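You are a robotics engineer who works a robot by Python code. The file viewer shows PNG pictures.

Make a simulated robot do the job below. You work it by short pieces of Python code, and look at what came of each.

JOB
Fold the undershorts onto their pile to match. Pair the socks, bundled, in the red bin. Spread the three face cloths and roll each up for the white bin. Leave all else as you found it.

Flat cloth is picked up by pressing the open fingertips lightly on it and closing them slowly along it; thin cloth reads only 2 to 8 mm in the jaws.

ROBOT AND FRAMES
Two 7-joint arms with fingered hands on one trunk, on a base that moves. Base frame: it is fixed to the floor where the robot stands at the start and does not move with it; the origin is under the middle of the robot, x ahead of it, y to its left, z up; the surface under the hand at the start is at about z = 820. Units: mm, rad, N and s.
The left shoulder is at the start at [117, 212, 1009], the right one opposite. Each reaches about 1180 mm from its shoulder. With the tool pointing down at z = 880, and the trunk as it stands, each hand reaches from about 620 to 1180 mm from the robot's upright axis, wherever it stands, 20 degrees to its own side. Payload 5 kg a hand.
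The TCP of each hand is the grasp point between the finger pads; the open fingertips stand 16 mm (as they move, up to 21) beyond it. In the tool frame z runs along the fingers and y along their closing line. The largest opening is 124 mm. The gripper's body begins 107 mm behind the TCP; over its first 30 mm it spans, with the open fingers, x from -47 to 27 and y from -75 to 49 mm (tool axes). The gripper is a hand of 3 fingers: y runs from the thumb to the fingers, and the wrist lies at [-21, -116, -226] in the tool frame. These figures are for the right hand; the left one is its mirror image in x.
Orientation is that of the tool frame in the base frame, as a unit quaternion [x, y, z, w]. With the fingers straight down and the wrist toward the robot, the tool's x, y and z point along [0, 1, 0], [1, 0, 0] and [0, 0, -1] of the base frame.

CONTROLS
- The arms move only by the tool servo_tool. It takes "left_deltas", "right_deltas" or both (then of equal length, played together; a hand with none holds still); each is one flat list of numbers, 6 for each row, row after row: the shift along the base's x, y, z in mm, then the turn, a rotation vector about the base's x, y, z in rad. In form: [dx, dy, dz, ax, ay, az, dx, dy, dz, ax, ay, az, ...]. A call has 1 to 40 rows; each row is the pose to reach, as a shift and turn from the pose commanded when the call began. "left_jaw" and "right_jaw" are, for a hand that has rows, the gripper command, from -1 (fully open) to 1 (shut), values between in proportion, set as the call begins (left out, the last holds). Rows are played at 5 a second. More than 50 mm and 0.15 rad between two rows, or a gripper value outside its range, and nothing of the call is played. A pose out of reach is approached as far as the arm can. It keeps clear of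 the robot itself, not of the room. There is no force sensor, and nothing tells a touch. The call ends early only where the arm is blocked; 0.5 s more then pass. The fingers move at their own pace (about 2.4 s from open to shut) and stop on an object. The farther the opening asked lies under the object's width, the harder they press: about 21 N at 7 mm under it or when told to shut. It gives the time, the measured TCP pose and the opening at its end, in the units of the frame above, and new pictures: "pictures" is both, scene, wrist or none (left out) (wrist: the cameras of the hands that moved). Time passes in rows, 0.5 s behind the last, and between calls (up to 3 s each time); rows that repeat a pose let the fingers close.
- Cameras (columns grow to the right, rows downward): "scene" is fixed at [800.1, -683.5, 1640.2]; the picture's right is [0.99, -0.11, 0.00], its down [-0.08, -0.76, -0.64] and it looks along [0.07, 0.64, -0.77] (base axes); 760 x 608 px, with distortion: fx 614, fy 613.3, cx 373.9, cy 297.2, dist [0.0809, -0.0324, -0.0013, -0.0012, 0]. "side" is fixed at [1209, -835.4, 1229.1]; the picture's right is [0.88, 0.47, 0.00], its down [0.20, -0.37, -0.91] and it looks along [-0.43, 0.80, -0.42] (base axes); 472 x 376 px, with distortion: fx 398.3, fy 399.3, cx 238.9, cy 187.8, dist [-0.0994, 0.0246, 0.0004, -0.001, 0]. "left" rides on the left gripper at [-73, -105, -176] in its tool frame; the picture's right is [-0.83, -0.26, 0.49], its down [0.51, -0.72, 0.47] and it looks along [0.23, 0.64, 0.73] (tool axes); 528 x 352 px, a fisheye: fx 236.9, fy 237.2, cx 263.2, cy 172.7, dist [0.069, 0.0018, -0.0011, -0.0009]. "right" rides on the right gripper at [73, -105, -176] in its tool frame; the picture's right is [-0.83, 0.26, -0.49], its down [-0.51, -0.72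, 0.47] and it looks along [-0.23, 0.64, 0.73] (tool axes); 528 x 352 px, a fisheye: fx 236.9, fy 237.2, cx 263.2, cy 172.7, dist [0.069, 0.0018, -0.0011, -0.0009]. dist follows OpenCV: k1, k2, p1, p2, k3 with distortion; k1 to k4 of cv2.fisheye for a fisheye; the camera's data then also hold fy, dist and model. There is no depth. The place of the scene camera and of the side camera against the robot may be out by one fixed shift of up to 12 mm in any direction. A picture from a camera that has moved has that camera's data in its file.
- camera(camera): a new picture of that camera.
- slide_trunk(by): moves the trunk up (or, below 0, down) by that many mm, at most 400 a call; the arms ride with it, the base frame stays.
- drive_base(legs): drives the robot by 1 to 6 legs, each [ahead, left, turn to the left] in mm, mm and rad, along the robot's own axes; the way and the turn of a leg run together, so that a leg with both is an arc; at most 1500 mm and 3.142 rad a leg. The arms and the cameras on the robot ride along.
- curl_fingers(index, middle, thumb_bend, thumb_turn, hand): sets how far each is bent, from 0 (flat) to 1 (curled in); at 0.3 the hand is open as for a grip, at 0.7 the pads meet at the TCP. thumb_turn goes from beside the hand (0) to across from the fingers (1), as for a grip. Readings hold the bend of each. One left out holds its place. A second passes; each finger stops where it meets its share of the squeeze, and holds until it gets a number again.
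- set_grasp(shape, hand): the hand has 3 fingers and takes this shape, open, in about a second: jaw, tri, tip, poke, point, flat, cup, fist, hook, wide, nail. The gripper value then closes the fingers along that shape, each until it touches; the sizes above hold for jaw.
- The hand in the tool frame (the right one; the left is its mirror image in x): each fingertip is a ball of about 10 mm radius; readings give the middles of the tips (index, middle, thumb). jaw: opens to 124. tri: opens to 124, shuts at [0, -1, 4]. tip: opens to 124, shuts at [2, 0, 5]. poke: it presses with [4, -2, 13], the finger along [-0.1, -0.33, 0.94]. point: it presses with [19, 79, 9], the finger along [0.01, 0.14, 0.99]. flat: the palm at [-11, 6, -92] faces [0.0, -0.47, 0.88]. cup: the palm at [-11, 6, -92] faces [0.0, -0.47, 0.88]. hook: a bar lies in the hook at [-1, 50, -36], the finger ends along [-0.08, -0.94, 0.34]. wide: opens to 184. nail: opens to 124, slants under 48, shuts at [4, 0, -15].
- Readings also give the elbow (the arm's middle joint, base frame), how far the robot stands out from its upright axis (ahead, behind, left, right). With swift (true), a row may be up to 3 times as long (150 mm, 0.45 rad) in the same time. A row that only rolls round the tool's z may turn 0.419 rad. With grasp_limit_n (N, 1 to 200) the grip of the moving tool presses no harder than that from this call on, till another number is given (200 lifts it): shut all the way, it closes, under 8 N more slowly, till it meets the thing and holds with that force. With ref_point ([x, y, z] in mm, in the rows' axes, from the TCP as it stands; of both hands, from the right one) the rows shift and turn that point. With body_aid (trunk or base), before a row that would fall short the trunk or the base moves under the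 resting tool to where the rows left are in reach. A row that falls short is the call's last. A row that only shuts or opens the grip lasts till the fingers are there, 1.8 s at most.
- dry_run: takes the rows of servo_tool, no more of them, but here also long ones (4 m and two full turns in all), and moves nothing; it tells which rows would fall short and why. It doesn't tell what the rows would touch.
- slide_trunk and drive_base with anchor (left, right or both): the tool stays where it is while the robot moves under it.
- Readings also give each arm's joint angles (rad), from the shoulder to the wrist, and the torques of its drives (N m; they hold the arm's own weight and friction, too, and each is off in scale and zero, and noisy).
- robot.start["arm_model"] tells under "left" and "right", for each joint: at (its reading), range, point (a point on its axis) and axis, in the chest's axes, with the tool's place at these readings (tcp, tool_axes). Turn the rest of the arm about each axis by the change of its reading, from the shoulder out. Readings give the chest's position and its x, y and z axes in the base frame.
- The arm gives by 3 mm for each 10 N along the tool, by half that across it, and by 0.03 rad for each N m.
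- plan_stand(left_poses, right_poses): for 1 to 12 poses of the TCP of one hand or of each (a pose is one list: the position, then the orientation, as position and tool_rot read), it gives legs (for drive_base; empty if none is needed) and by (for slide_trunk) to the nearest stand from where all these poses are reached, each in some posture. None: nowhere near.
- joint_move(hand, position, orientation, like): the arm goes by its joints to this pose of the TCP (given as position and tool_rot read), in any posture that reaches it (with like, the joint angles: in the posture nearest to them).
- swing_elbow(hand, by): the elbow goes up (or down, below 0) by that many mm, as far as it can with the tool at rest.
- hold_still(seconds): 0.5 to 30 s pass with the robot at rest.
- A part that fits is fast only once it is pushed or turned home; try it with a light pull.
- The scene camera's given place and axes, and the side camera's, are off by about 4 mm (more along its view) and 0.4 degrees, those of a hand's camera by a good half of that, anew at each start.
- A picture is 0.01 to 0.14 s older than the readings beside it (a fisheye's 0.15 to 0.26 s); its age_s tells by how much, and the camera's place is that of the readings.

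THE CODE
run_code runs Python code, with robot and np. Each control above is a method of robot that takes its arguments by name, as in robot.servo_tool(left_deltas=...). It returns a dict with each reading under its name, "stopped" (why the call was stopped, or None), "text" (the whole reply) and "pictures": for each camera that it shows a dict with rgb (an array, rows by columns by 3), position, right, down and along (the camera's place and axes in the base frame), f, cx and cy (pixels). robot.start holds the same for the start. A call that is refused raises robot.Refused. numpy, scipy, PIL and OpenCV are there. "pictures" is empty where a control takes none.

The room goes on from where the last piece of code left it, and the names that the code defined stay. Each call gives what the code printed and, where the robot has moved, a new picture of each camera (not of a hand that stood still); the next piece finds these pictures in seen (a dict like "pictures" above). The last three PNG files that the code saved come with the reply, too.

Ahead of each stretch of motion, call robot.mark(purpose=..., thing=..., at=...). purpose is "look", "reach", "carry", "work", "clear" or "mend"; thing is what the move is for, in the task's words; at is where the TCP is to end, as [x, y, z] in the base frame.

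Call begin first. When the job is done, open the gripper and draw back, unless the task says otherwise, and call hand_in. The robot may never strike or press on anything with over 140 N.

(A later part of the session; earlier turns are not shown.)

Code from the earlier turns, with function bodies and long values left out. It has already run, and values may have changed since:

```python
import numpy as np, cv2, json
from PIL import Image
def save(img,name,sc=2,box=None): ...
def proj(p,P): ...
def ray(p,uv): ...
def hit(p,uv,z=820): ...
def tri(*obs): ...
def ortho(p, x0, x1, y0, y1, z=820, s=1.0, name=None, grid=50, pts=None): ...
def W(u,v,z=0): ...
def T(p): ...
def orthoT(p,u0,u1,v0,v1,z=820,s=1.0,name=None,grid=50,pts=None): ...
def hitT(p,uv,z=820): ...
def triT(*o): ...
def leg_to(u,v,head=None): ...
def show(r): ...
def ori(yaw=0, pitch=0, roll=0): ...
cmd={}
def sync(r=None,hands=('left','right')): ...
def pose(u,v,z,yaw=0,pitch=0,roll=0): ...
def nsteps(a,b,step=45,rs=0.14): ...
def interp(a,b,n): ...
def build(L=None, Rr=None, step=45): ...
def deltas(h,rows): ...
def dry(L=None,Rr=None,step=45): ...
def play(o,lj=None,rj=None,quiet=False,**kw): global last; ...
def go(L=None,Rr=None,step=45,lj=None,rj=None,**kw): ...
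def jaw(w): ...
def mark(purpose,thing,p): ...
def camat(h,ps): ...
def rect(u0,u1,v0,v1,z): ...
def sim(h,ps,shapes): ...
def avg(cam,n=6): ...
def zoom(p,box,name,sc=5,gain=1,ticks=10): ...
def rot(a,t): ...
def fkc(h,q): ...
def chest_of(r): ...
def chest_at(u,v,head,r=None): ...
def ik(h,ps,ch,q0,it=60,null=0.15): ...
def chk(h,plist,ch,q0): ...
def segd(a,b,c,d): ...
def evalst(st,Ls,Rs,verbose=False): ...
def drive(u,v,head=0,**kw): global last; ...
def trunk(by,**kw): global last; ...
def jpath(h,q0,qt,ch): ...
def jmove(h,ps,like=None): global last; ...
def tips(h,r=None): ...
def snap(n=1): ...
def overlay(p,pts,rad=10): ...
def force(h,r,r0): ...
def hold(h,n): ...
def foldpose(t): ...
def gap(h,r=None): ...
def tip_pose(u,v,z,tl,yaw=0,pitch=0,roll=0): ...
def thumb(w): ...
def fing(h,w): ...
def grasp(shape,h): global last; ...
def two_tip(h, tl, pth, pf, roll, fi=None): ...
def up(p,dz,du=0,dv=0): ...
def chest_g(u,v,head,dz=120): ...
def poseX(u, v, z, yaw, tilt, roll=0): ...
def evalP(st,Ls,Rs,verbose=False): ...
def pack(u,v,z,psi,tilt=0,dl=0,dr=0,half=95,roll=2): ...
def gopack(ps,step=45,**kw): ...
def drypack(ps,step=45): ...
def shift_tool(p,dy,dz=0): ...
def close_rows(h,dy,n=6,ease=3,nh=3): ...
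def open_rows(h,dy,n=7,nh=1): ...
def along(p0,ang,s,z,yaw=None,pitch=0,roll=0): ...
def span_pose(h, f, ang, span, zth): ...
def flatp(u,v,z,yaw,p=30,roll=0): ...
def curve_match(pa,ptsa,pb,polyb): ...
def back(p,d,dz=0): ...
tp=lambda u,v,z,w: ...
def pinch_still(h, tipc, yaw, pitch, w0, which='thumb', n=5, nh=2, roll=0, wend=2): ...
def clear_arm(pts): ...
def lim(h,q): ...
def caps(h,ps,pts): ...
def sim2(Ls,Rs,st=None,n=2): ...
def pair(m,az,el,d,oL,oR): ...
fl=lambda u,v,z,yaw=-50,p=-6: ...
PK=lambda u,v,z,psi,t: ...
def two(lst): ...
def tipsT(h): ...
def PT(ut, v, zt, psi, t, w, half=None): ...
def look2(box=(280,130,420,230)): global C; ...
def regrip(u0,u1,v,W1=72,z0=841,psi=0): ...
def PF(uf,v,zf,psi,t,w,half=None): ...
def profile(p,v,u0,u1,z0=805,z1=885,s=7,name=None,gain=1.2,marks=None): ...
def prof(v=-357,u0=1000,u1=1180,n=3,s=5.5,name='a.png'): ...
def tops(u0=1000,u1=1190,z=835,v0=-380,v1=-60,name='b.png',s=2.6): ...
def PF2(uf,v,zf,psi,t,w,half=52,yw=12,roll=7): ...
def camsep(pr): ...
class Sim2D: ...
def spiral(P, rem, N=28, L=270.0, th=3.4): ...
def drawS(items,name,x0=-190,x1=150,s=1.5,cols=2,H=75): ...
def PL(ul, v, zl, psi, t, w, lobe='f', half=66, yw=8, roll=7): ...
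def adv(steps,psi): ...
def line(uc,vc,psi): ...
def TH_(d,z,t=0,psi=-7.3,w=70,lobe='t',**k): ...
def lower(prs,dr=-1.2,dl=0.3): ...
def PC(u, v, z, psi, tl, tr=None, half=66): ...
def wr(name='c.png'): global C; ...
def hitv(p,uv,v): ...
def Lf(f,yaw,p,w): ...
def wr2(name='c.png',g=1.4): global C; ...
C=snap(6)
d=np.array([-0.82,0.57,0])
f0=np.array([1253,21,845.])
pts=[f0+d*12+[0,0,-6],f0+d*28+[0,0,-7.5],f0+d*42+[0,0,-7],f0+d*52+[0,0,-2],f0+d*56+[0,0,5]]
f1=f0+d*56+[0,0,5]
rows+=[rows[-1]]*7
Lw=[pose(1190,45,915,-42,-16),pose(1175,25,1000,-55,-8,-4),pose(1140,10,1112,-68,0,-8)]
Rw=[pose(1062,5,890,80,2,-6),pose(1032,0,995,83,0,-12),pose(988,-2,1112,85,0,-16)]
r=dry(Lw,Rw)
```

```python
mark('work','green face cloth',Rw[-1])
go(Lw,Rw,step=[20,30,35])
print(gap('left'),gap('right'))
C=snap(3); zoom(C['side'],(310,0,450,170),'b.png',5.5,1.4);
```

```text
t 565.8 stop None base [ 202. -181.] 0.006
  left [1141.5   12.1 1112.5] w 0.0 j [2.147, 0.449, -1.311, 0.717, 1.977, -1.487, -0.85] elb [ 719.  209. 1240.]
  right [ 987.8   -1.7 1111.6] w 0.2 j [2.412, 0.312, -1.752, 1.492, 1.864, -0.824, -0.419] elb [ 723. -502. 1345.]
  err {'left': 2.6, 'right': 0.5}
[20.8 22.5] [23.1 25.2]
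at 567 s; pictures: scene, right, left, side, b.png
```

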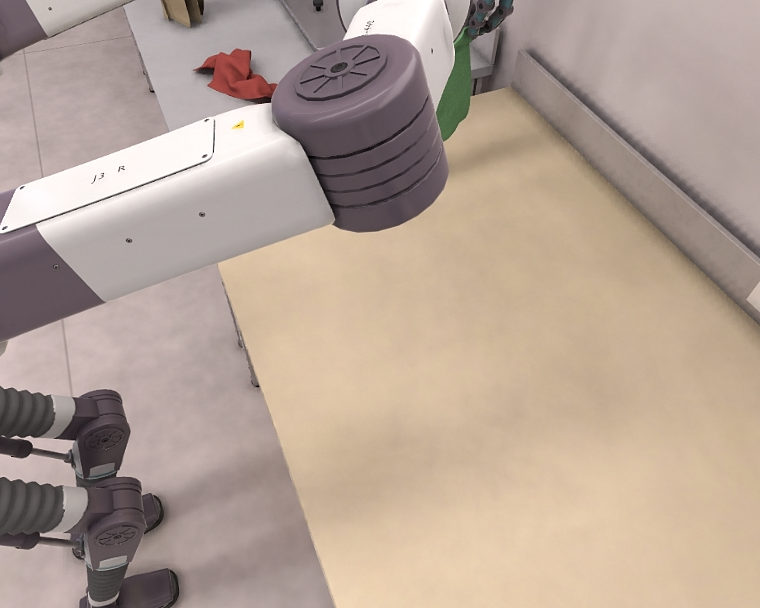

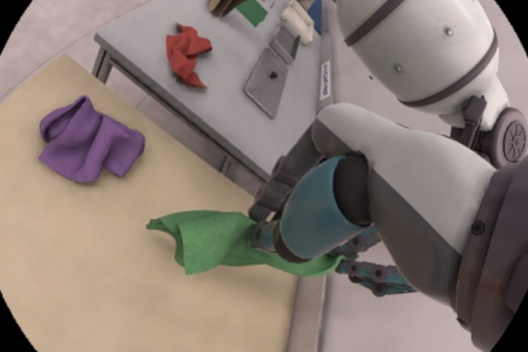

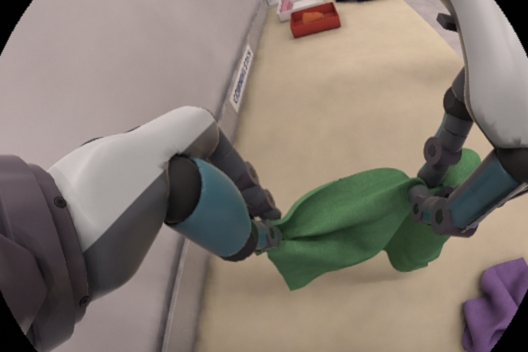

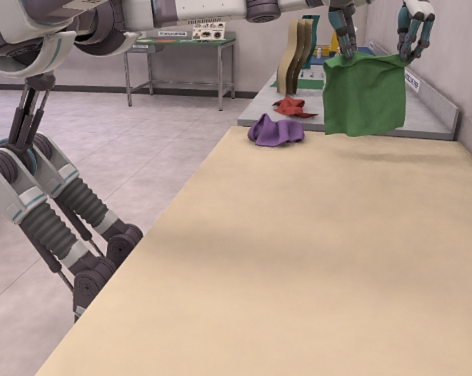

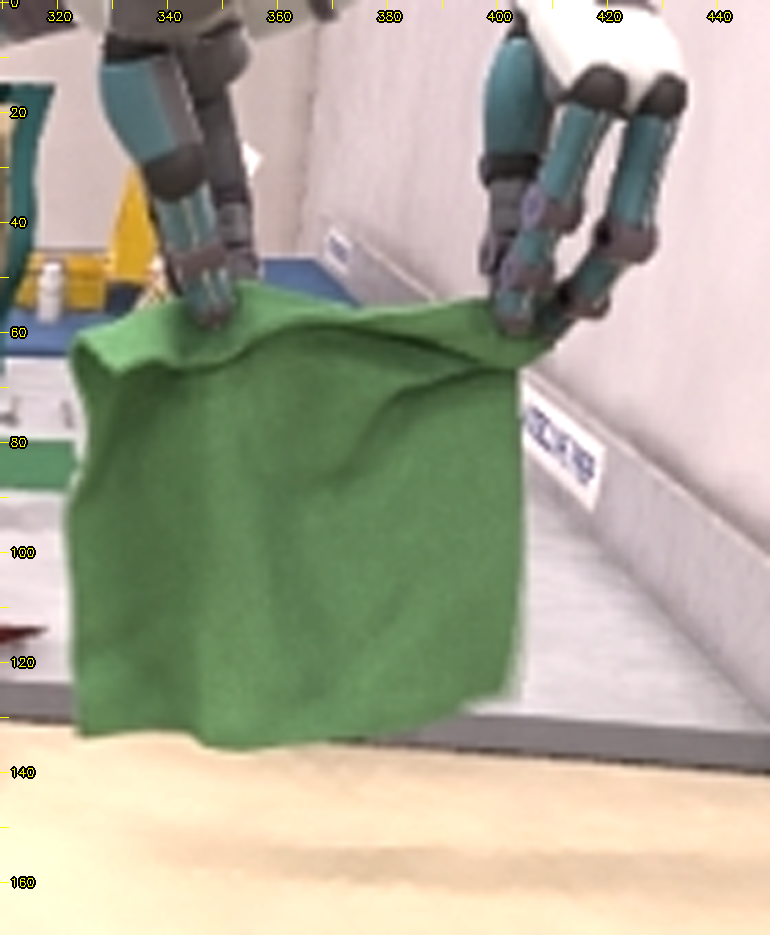

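```python
Lw=[pose(1143,-5,1050,-70,0,-8),pose(1140,-85,975,-72,-4,-8),pose(1135,-180,905,-72,-10,-6),pose(1130,-265,862,-72,-16,-4),pose(1128,-305,846,-72,-20,-2)]
Rw=[pose(982,-18,1050,86,0,-15),pose(978,-95,975,87,3,-12),pose(973,-188,905,88,7,-9),pose(968,-270,862,88,10,-6),pose(966,-308,848,88,10,-4)]
sim2(Lw,Rw,n=3); print(robot.dry_run(**{h+'_deltas':deltas(h,w) for h,w in build(Lw,Rw,30).items()})['text'])
```

```text
L e0 lim0.51 elb[ 724.  199. 1188.] clr296 | R e0 lim0.75 elb[ 742. -519. 1181.] clr289 | self 57 dist 162
L e0 lim0.57 elb[ 737.  151. 1154.] clr262 | R e0 lim0.89 elb[ 708. -584. 1103.] clr211 | self 73 dist 162
L e0 lim0.56 elb[ 747.   79. 1131.] clr237 | R e0 lim0.88 elb[ 654. -648. 1046.] clr154 | self 84 dist 162
L e0 lim0.35 elb[ 746.  -25. 1131.] clr220 | R e0 lim0.91 elb[ 608. -687. 1015.] clr123 | self 73 dist 162
L e3 lim0.12 elb[ 726. -123. 1149.] clr218 | R e0 lim0.85 elb[ 594. -697. 1006.] clr114 | self 61 dist 162
left hand would fall short: row 17 (row 17: the arm is stretched; short by 4.0 mm and 0.0 rad; the last pose is in reach with the trunk moved by -50.0 mm; with body_aid the robot looks for a place from which the rows are in reach)
left fingertips at the last pose, as now bent (base frame): [[1162.0, 24.0, 840.0], [1181.0, 40.0, 840.0], [1159.0, 42.0, 847.0]]
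right fingertips at the last pose, as now bent (base frame): [[1004.0, -15.0, 842.0], [1027.0, -10.0, 844.0], [1018.0, -33.0, 841.0]]
at 568 s; pictures: scene, side
```

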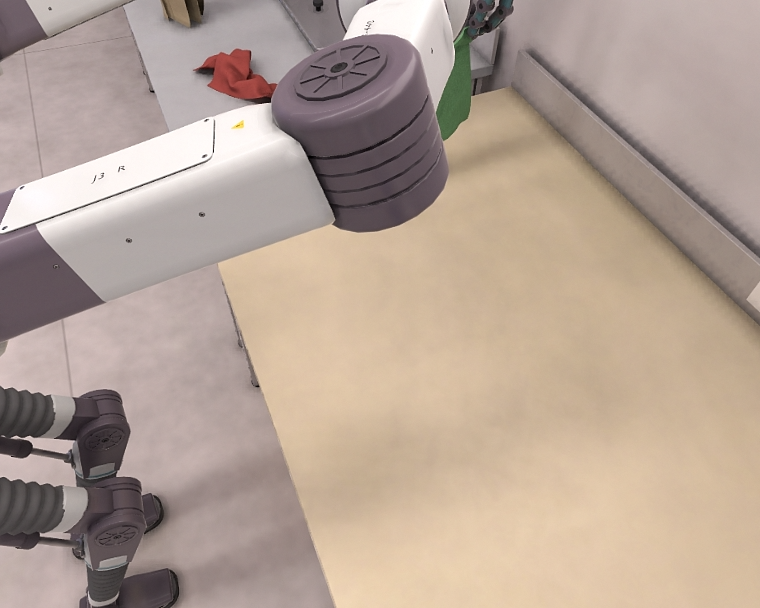

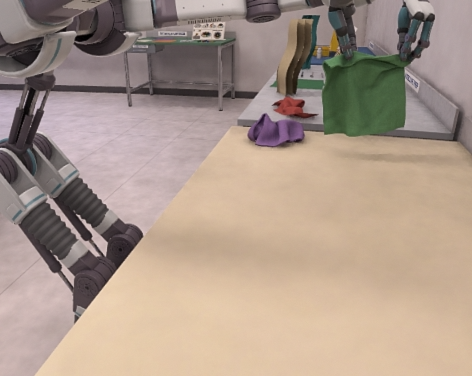

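```python
Lw=[pose(1140,-5,1050,-70,0,-8),pose(1130,-85,975,-70,-4,-6),pose(1118,-180,905,-70,-10,-3),pose(1108,-265,862,-70,-15,0),pose(1104,-300,846,-70,-18,0)]
Rw=[pose(979,-18,1050,86,0,-15),pose(968,-92,975,87,3,-12),pose(956,-185,905,88,7,-9),pose(946,-267,862,88,10,-6),pose(942,-302,848,88,10,-4)]
mark('work','green face cloth',Rw[-1])
go(Lw,Rw,step=[30,30,30,25,15])
C=snap(3); zoom(C['side'],(280,90,440,220),'b.png',6,1.3);
```

```text
t 573.2 stop None base [ 202. -181.] 0.006
  left [1105.5 -298.2  845.8] w 0.0 j [1.972, 0.003, -1.602, 0.702, 1.7, -1.175, -0.571] elb [ 750.   -2. 1145.]
  right [ 942.4 -301.7  847.2] w 0.2 j [1.925, 0.874, -1.66, 1.63, 2.142, -0.796, -1.114] elb [ 615. -735. 1145.]
  err {'left': 2.4, 'right': 1.0}
at 573 s; pictures: scene, right, left, side, b.png
```

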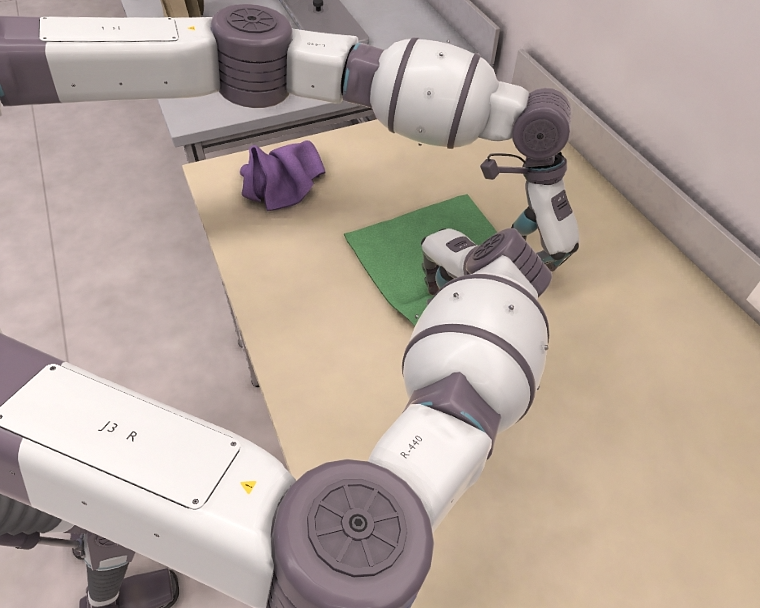

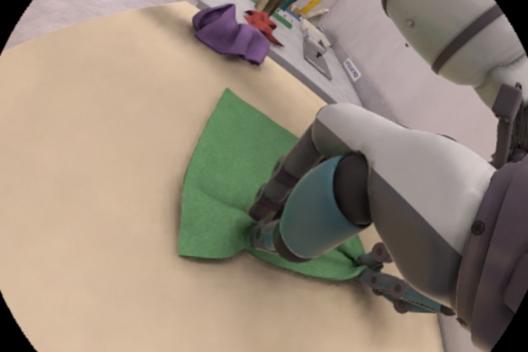

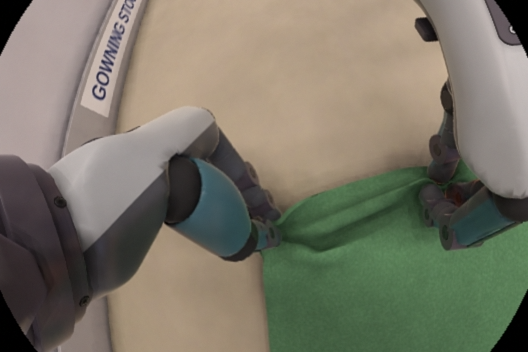

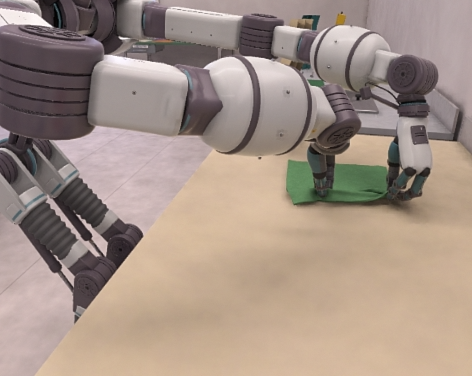

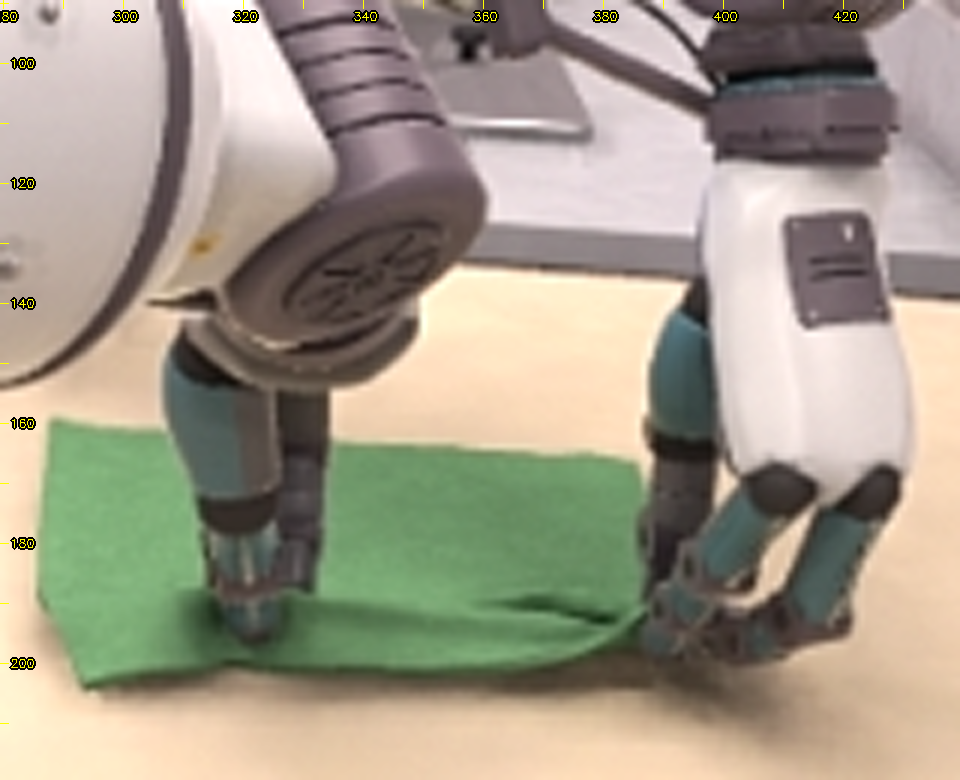

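```python
pl,pr=cmd['left'],cmd['right']
rl=[up(pl,2,2,-3),up(pl,5,5,-10),up(pl,9,9,-19),up(pl,18,11,-25),up(pl,40,10,-25)]
rr=[up(pr,1,0,-2),up(pr,3,0,-5),up(pr,7,0,-8),up(pr,17,0,-9),up(pr,40,0,-9)]
mark('clear','green face cloth',rr[-1])
play({'left':rl,'right':rr},lj=jaw(52),rj=jaw(52),quiet=True)
HF=88
a,b=PK(900,-205,935,0,2)
Lw=[pose(1060,-200,950,-45,-8,-3),a]; Rw=[pose(915,-320,930,50,5,2),b]
sim2(Lw,Rw,n=4)
mark('reach','green face cloth',b)
go(Lw,Rw,step=45)
def topv(u0,u1,v0,v1,z=824,s=1.5,name='a.png',cams=('left','right')):
    ims=[np.asarray(orthoT(avg(c,2),u0,u1,v0,v1,z=z,s=s,grid=20 if s>=2 else 40)) for c in cams]
    Image.fromarray(np.hstack(ims)).save(name)
topv(820,1180,-390,-20,s=1.5)
zoom(avg('side',3),(260,120,420,220),'b.png',6,1.3);
```

```text
L e0 lim0.82 elb[ 719.  200. 1138.] clr246 | R e0 lim0.56 elb[ 558. -774. 1121.] clr232 | self 109 dist 189
L e0 lim0.39 elb[ 625.  346. 1116.] clr224 | R e0 lim0.36 elb[ 593. -742. 1102.] clr210 | self 30 dist 176
t 578.9 stop None base [ 202. -181.] 0.006
  left [ 901.6 -113.9  935.2] w 52.7 j [2.107, 0.798, -1.71, 2.121, 0.84, -1.222, 1.518] elb [ 630.  350. 1204.]
  right [ 900.3 -291.1  934.3] w 51.6 j [2.238, 0.89, -1.869, 2.15, 0.862, -1.119, 1.532] elb [ 609. -742. 1244.]
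  err {'left': 3.5, 'right': 2.1}
at 579 s; pictures: scene, right, left, side, a.png, b.png
```

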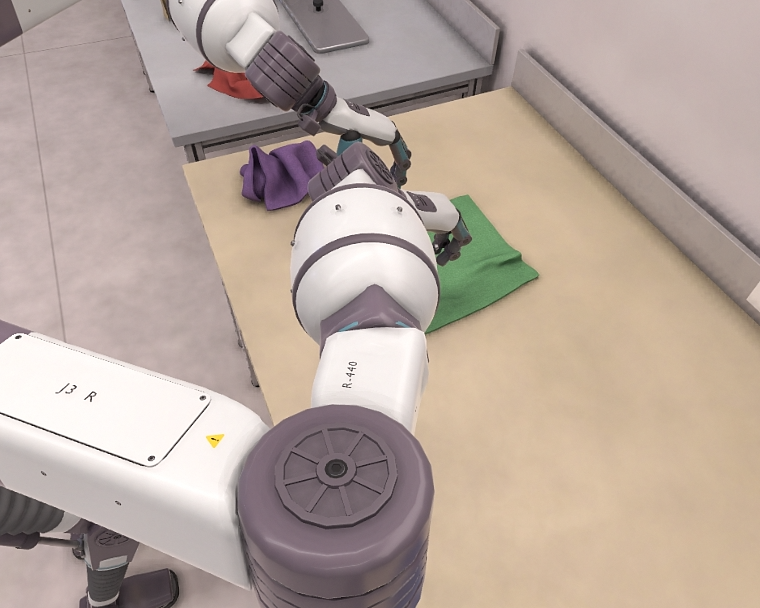

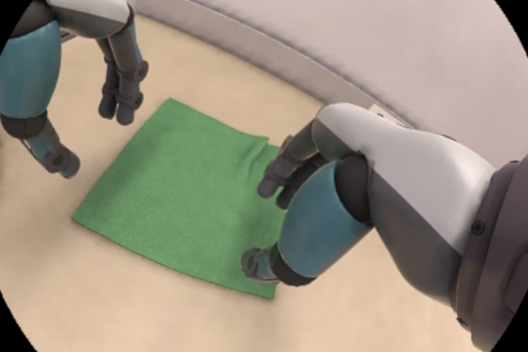

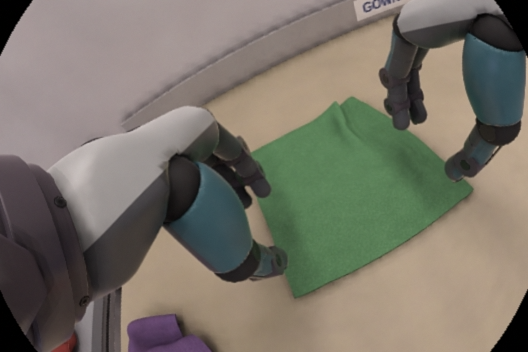

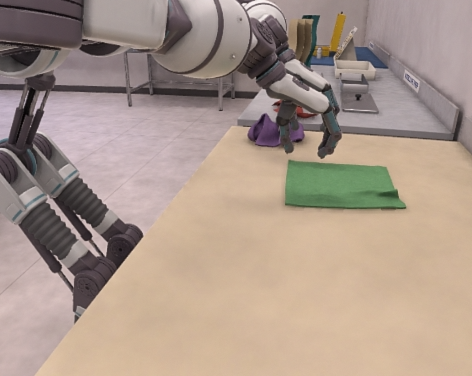

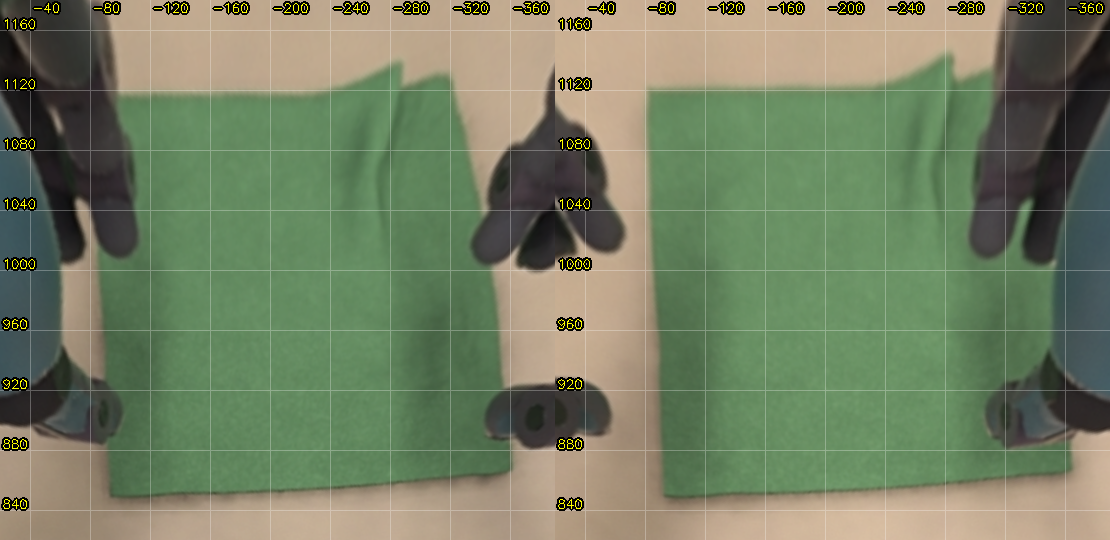

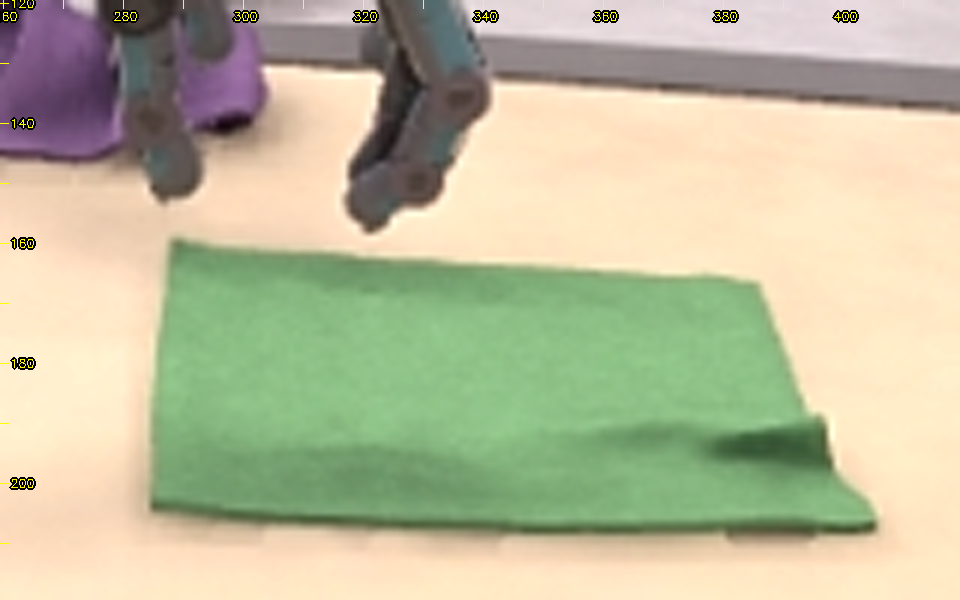

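```python
def midtip(h,u,v,z,w=52,p=-10,roll=9,yaw=0):
    s=1 if h=='left' else -1
    return tip_pose(u,v,z,[16*s,w/2+10.5,5],yaw,p,-roll*s)
Lw=[midtip('left',1085,-120,870),midtip('left',1090,-120,840),midtip('left',1090,-120,832.5),midtip('left',1090,-120,832.5),midtip('left',1090,-120,832.5),midtip('left',1080,-118,870)]
Rw=[midtip('right',1098,-308,870),midtip('right',1103,-309,842),midtip('right',1103,-311,833),midtip('right',1103,-330,833),midtip('right',1103,-347,833.5),midtip('right',1090,-345,870)]
a,b=PK(893,-226,885,3,2); Lw+=[a]; Rw+=[b]
mark('work','green face cloth',Rw[4])
go(Lw[:5],Rw[:5],step=[45,20,9,10,10],quiet=True)
mark('reach','green face cloth',b)
go(Lw[5:],Rw[5:],step=[25,45])
topv(820,1180,-390,-20,s=1.5)
zoom(avg('side',3),(260,120,420,220),'b.png',6,1.3);
```

```text
t 584.1 stop None base [ 202. -181.] 0.006
  left [ 889.3 -136.3  885.9] w 53.1 j [2.042, 0.733, -1.761, 2.119, 0.73, -1.262, 1.658] elb [ 650.  329. 1181.]
  right [ 897.9 -313.7  884.5] w 52.5 j [2.149, 0.937, -1.892, 2.133, 0.77, -1.025, 1.478] elb [ 594. -754. 1216.]
  err {'left': 2.2, 'right': 0.6}
at 584 s; pictures: scene, right, left, side, a.png, b.png
```

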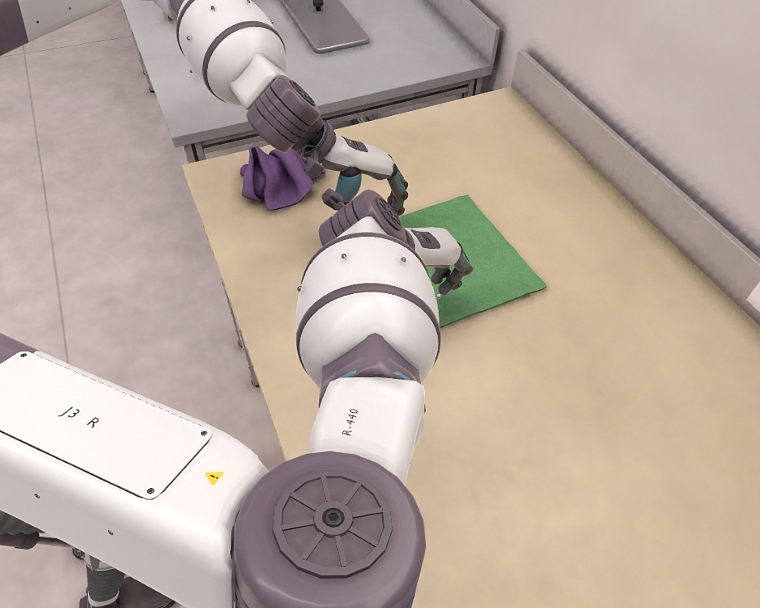

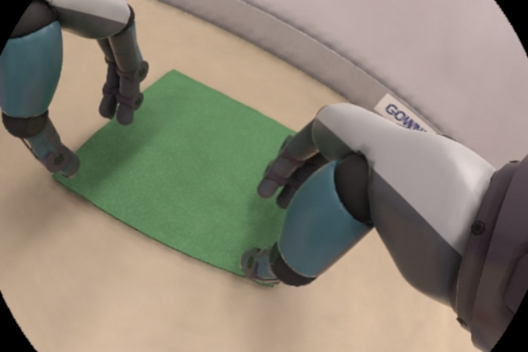

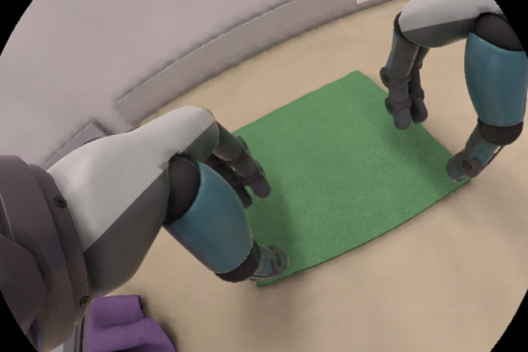

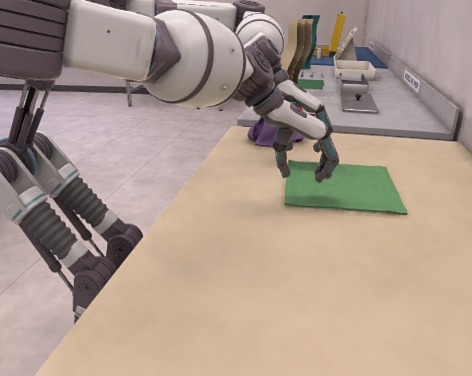

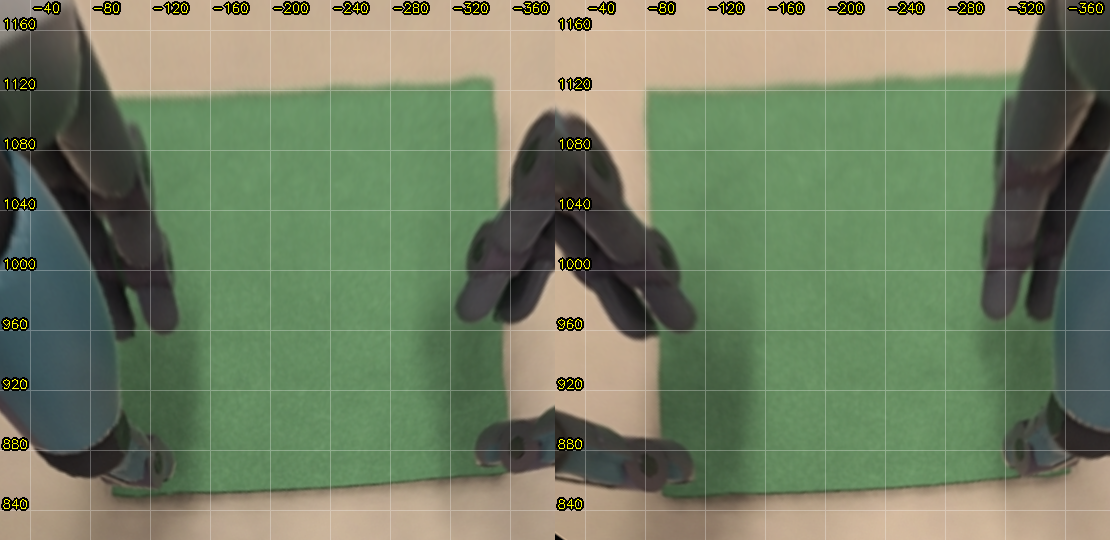

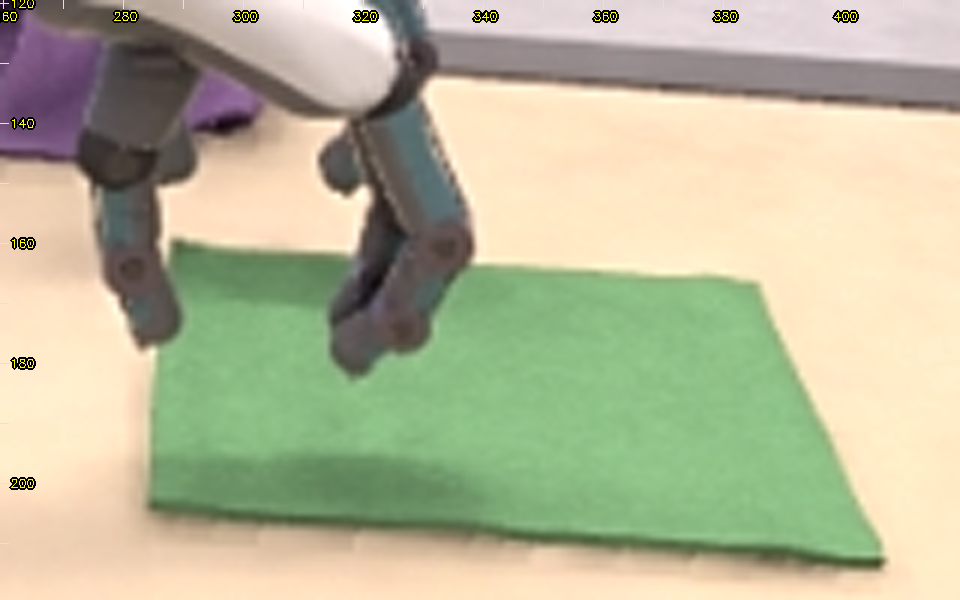

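```python
HF=90; RO=7
Ls,Rs=two([PK(897.5,-227,848,2.9,2),PK(897.5,-227,836.5,2.9,2)])
mark('reach','green face cloth',Rs[-1])
go(Ls,Rs,step=[18,5],lj=jaw(50),rj=jaw(50),quiet=True)
print(tipsT('left'),tipsT('right'))
play({'left':close_rows('left',0,n=6,ease=2,nh=2),'right':close_rows('right',0,n=6,ease=2,nh=2)},lj=1,rj=1)
print(gap('left'),gap('right'))
look2((260,140,420,230))
```

```text
[[ 927. -142.  837.]
 [ 928. -118.  835.]
 [ 858. -137.  836.]] [[ 935. -305.  836.]
 [ 937. -327.  833.]
 [ 867. -317.  834.]]
t 588.6 stop None base [ 202. -181.] 0.006
  left [ 894.1 -134.7  839.4] w 0.0 j [1.97, 0.721, -1.773, 2.079, 0.649, -1.23, 1.669] elb [ 648.  321. 1153.]
  right [ 902.5 -316.4  839. ] w 0.0 j [2.089, 0.922, -1.916, 2.093, 0.688, -0.984, 1.511] elb [ 600. -750. 1191.]
  err {'left': 2.8, 'right': 0.9}
[24.6 25.6] [23.1 26. ]
at 589 s; pictures: scene, right, left, side, b.png, c.png
```

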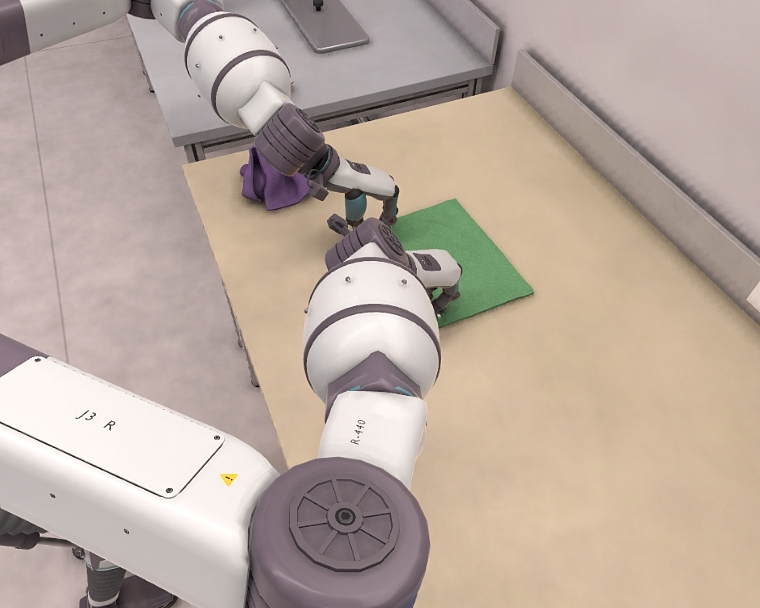

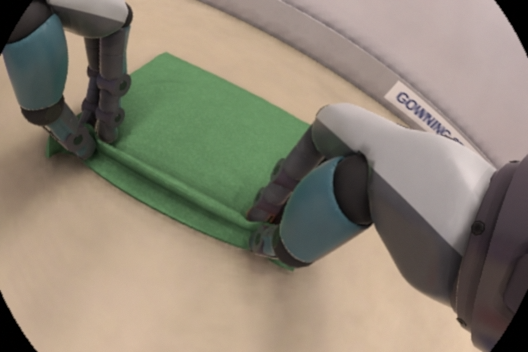

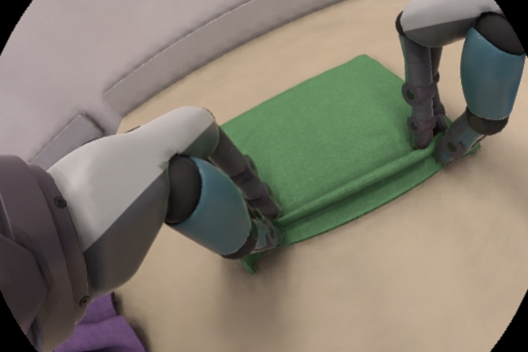

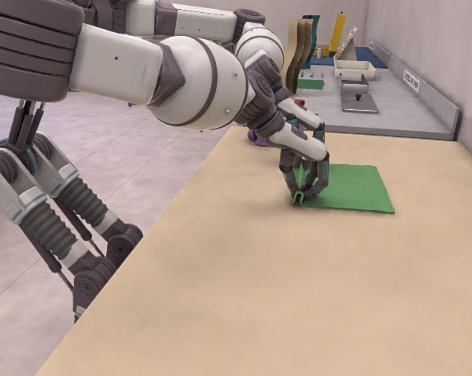

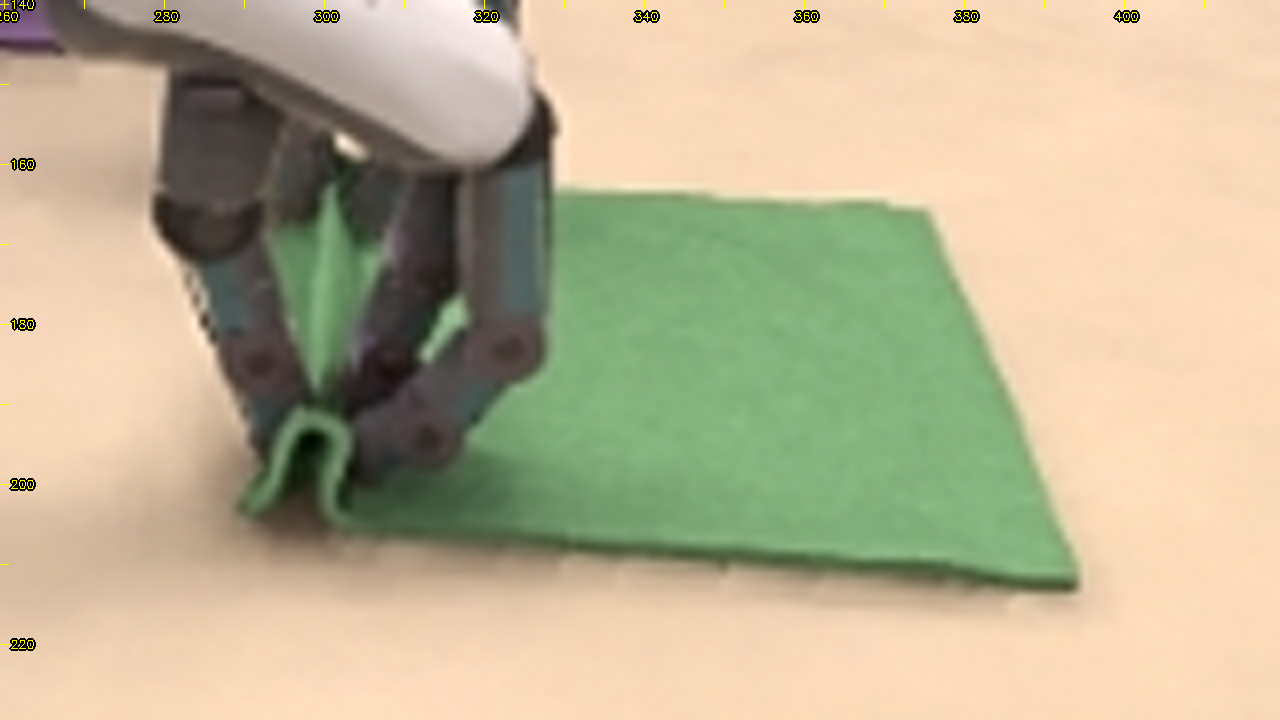

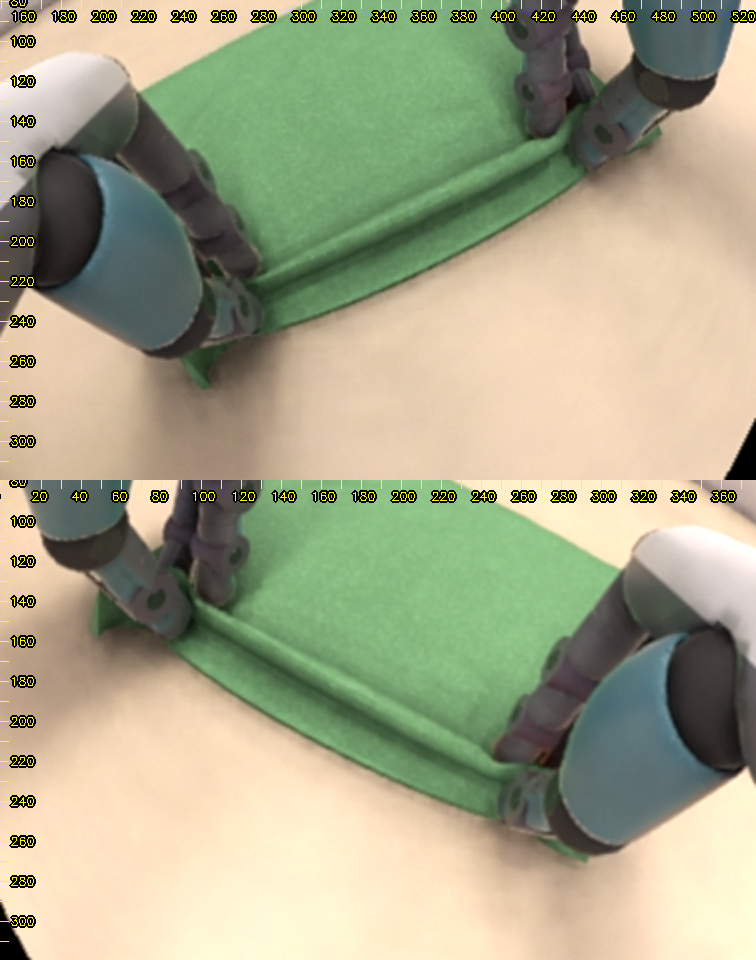

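```python
vm=-225
lay=[PK(900,-227,865,2.9,2),PK(925,-226,965,2,0),PK(950,vm,1062,0.5,-3),PK(975,vm,1056,0,-2),PK(1035,vm,1018,0,2),PK(1140,vm,932,0,18),PK(1212,vm,868,0,36)]
Ls,Rs=two(lay)
mark('work','green face cloth',Rs[-1])
go(Ls,Rs,step=[14,30,28,14,20,24,20])
print(gap('left'),gap('right'))
prof(v=-358,u0=990,u1=1260,s=4); tops(960,1260,z=825,s=1.6,v0=-390,v1=-60)
```

```text
t 594.8 stop None base [ 202. -181.] 0.006
  left [1213.1 -133.7  867.6] w 0.0 j [1.82, 0.494, -1.635, 1.372, -0.014, -0.768, 1.709] elb [ 694.  228. 1085.]
  right [1210.8 -313.4  868.5] w 0.0 j [1.861, 0.642, -1.696, 1.422, -0.023, -0.688, 1.763] elb [ 675. -646. 1111.]
  err {'left': 1.7, 'right': 2.1}
[23.1 24. ] [22.6 27.4]
at 595 s; pictures: scene, right, left, side, a.png, b.png
```

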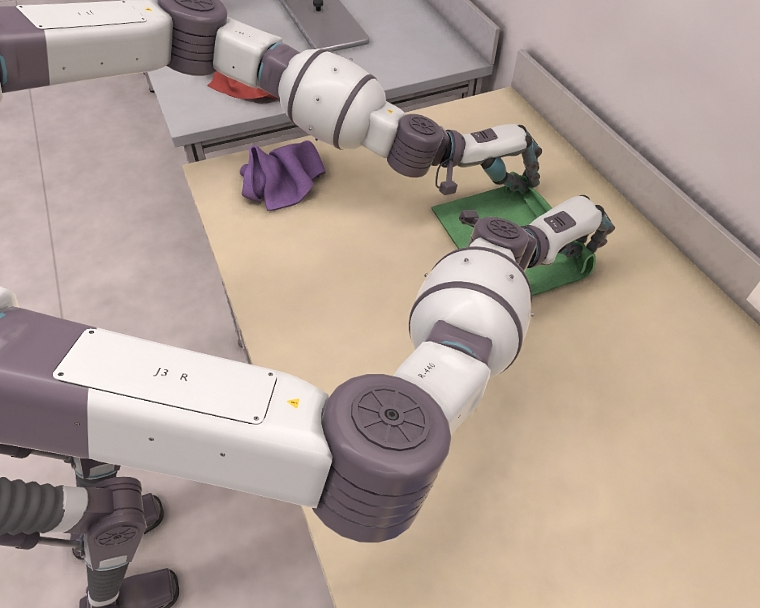

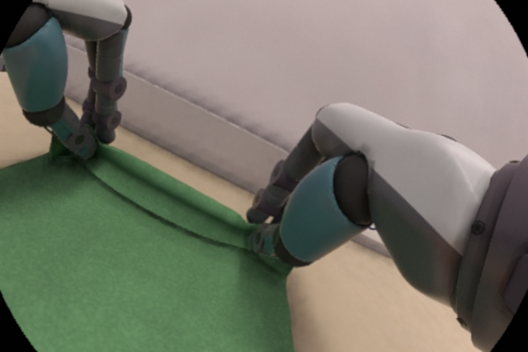

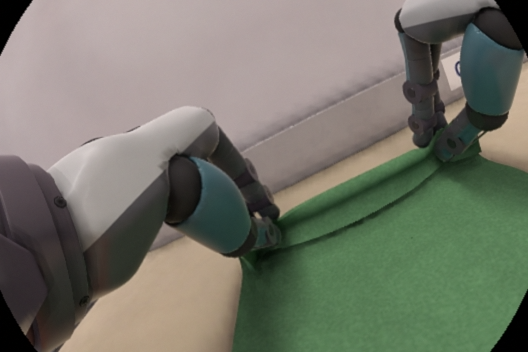

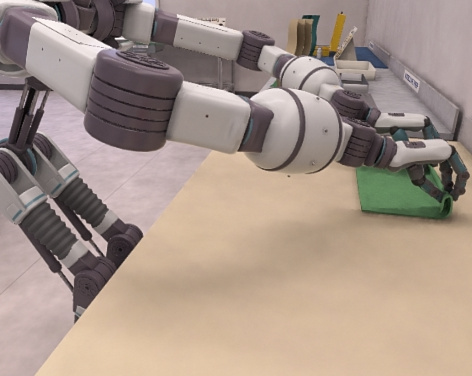

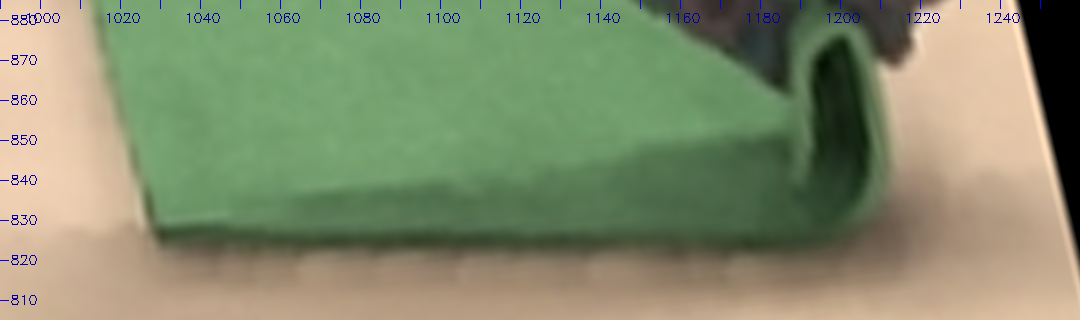

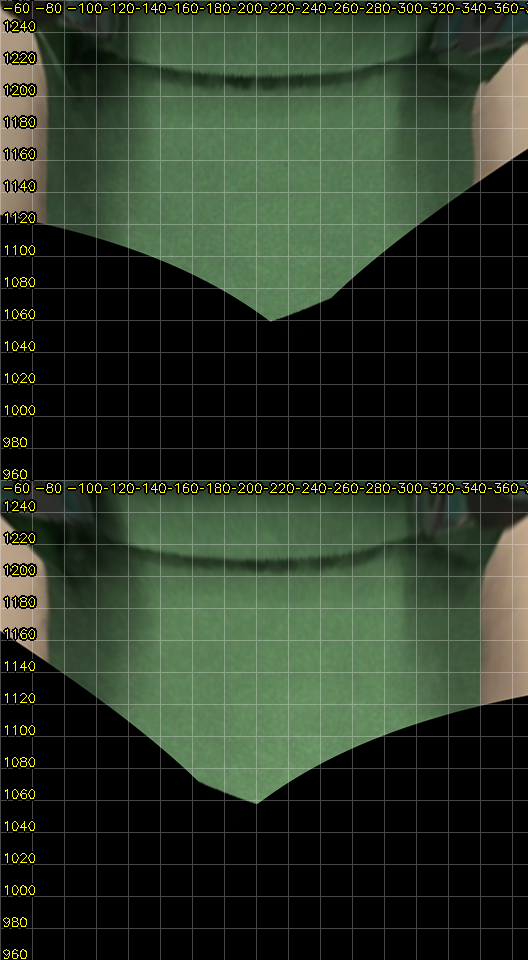

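```python
print(hitT(seen['scene'],(432,208),823))
Ls,Rs=two([PK(1200,vm,866,0,39),PK(1193,vm,857,0,44),PK(1181,vm,850,0,47),PK(1168,vm,849.5,0,47)])
mark('work','green face cloth',Rs[-1])
go(Ls,Rs,step=7,quiet=True)
print(tipsT('left'),tipsT('right'))
a=prof(v=-358,u0=1090,u1=1250,s=4,name=None)
seq=[(1160,839,44,12),(1153,839,39,24),(1146,839,33,36),(1139,839,26,48),(1134,839,19,60),(1131,839.5,12,70),(1130,840,6,72),(1130,841,1,72)]
Ls,Rs=two([PT(u,vm,z,0,t,w) for u,z,t,w in seq])
play({'left':Ls,'right':Rs},lj=jaw(72),rj=jaw(72))
print(tipsT('left'),tipsT('right'))
b=prof(v=-358,u0=1090,u1=1250,s=4,name=None)
Image.fromarray(np.vstack([a,b])).save('a.png')
tops(1080,1260,z=836,s=2.3,v0=-390,v1=-60)
```

```text
[1033.3  -83.2  823. ]
[[1178. -143.  851.]
 [1177. -120.  848.]
 [1163. -134.  835.]] [[1174. -305.  850.]
 [1179. -329.  848.]
 [1162. -316.  834.]]
t 600.1 stop None base [ 202. -181.] 0.006
  left [1176.9 -133.9  845. ] w 73.8 j [1.993, 0.41, -1.721, 1.187, 1.061, -0.848, 1.049] elb [ 723.  192. 1153.]
  right [1177.2 -316.   845. ] w 72.1 j [2.087, 0.541, -1.888, 1.239, 1.175, -0.728, 1.019] elb [ 710. -606. 1192.]
  err {'left': 1.1, 'right': 0.9}
[[1222. -143.  842.]
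 [1222. -119.  838.]
 [1130. -134.  839.]] [[1223. -307.  843.]
 [1224. -332.  840.]
 [1131. -315.  841.]]
at 600 s; pictures: scene, right, left, side, a.png, b.png
```

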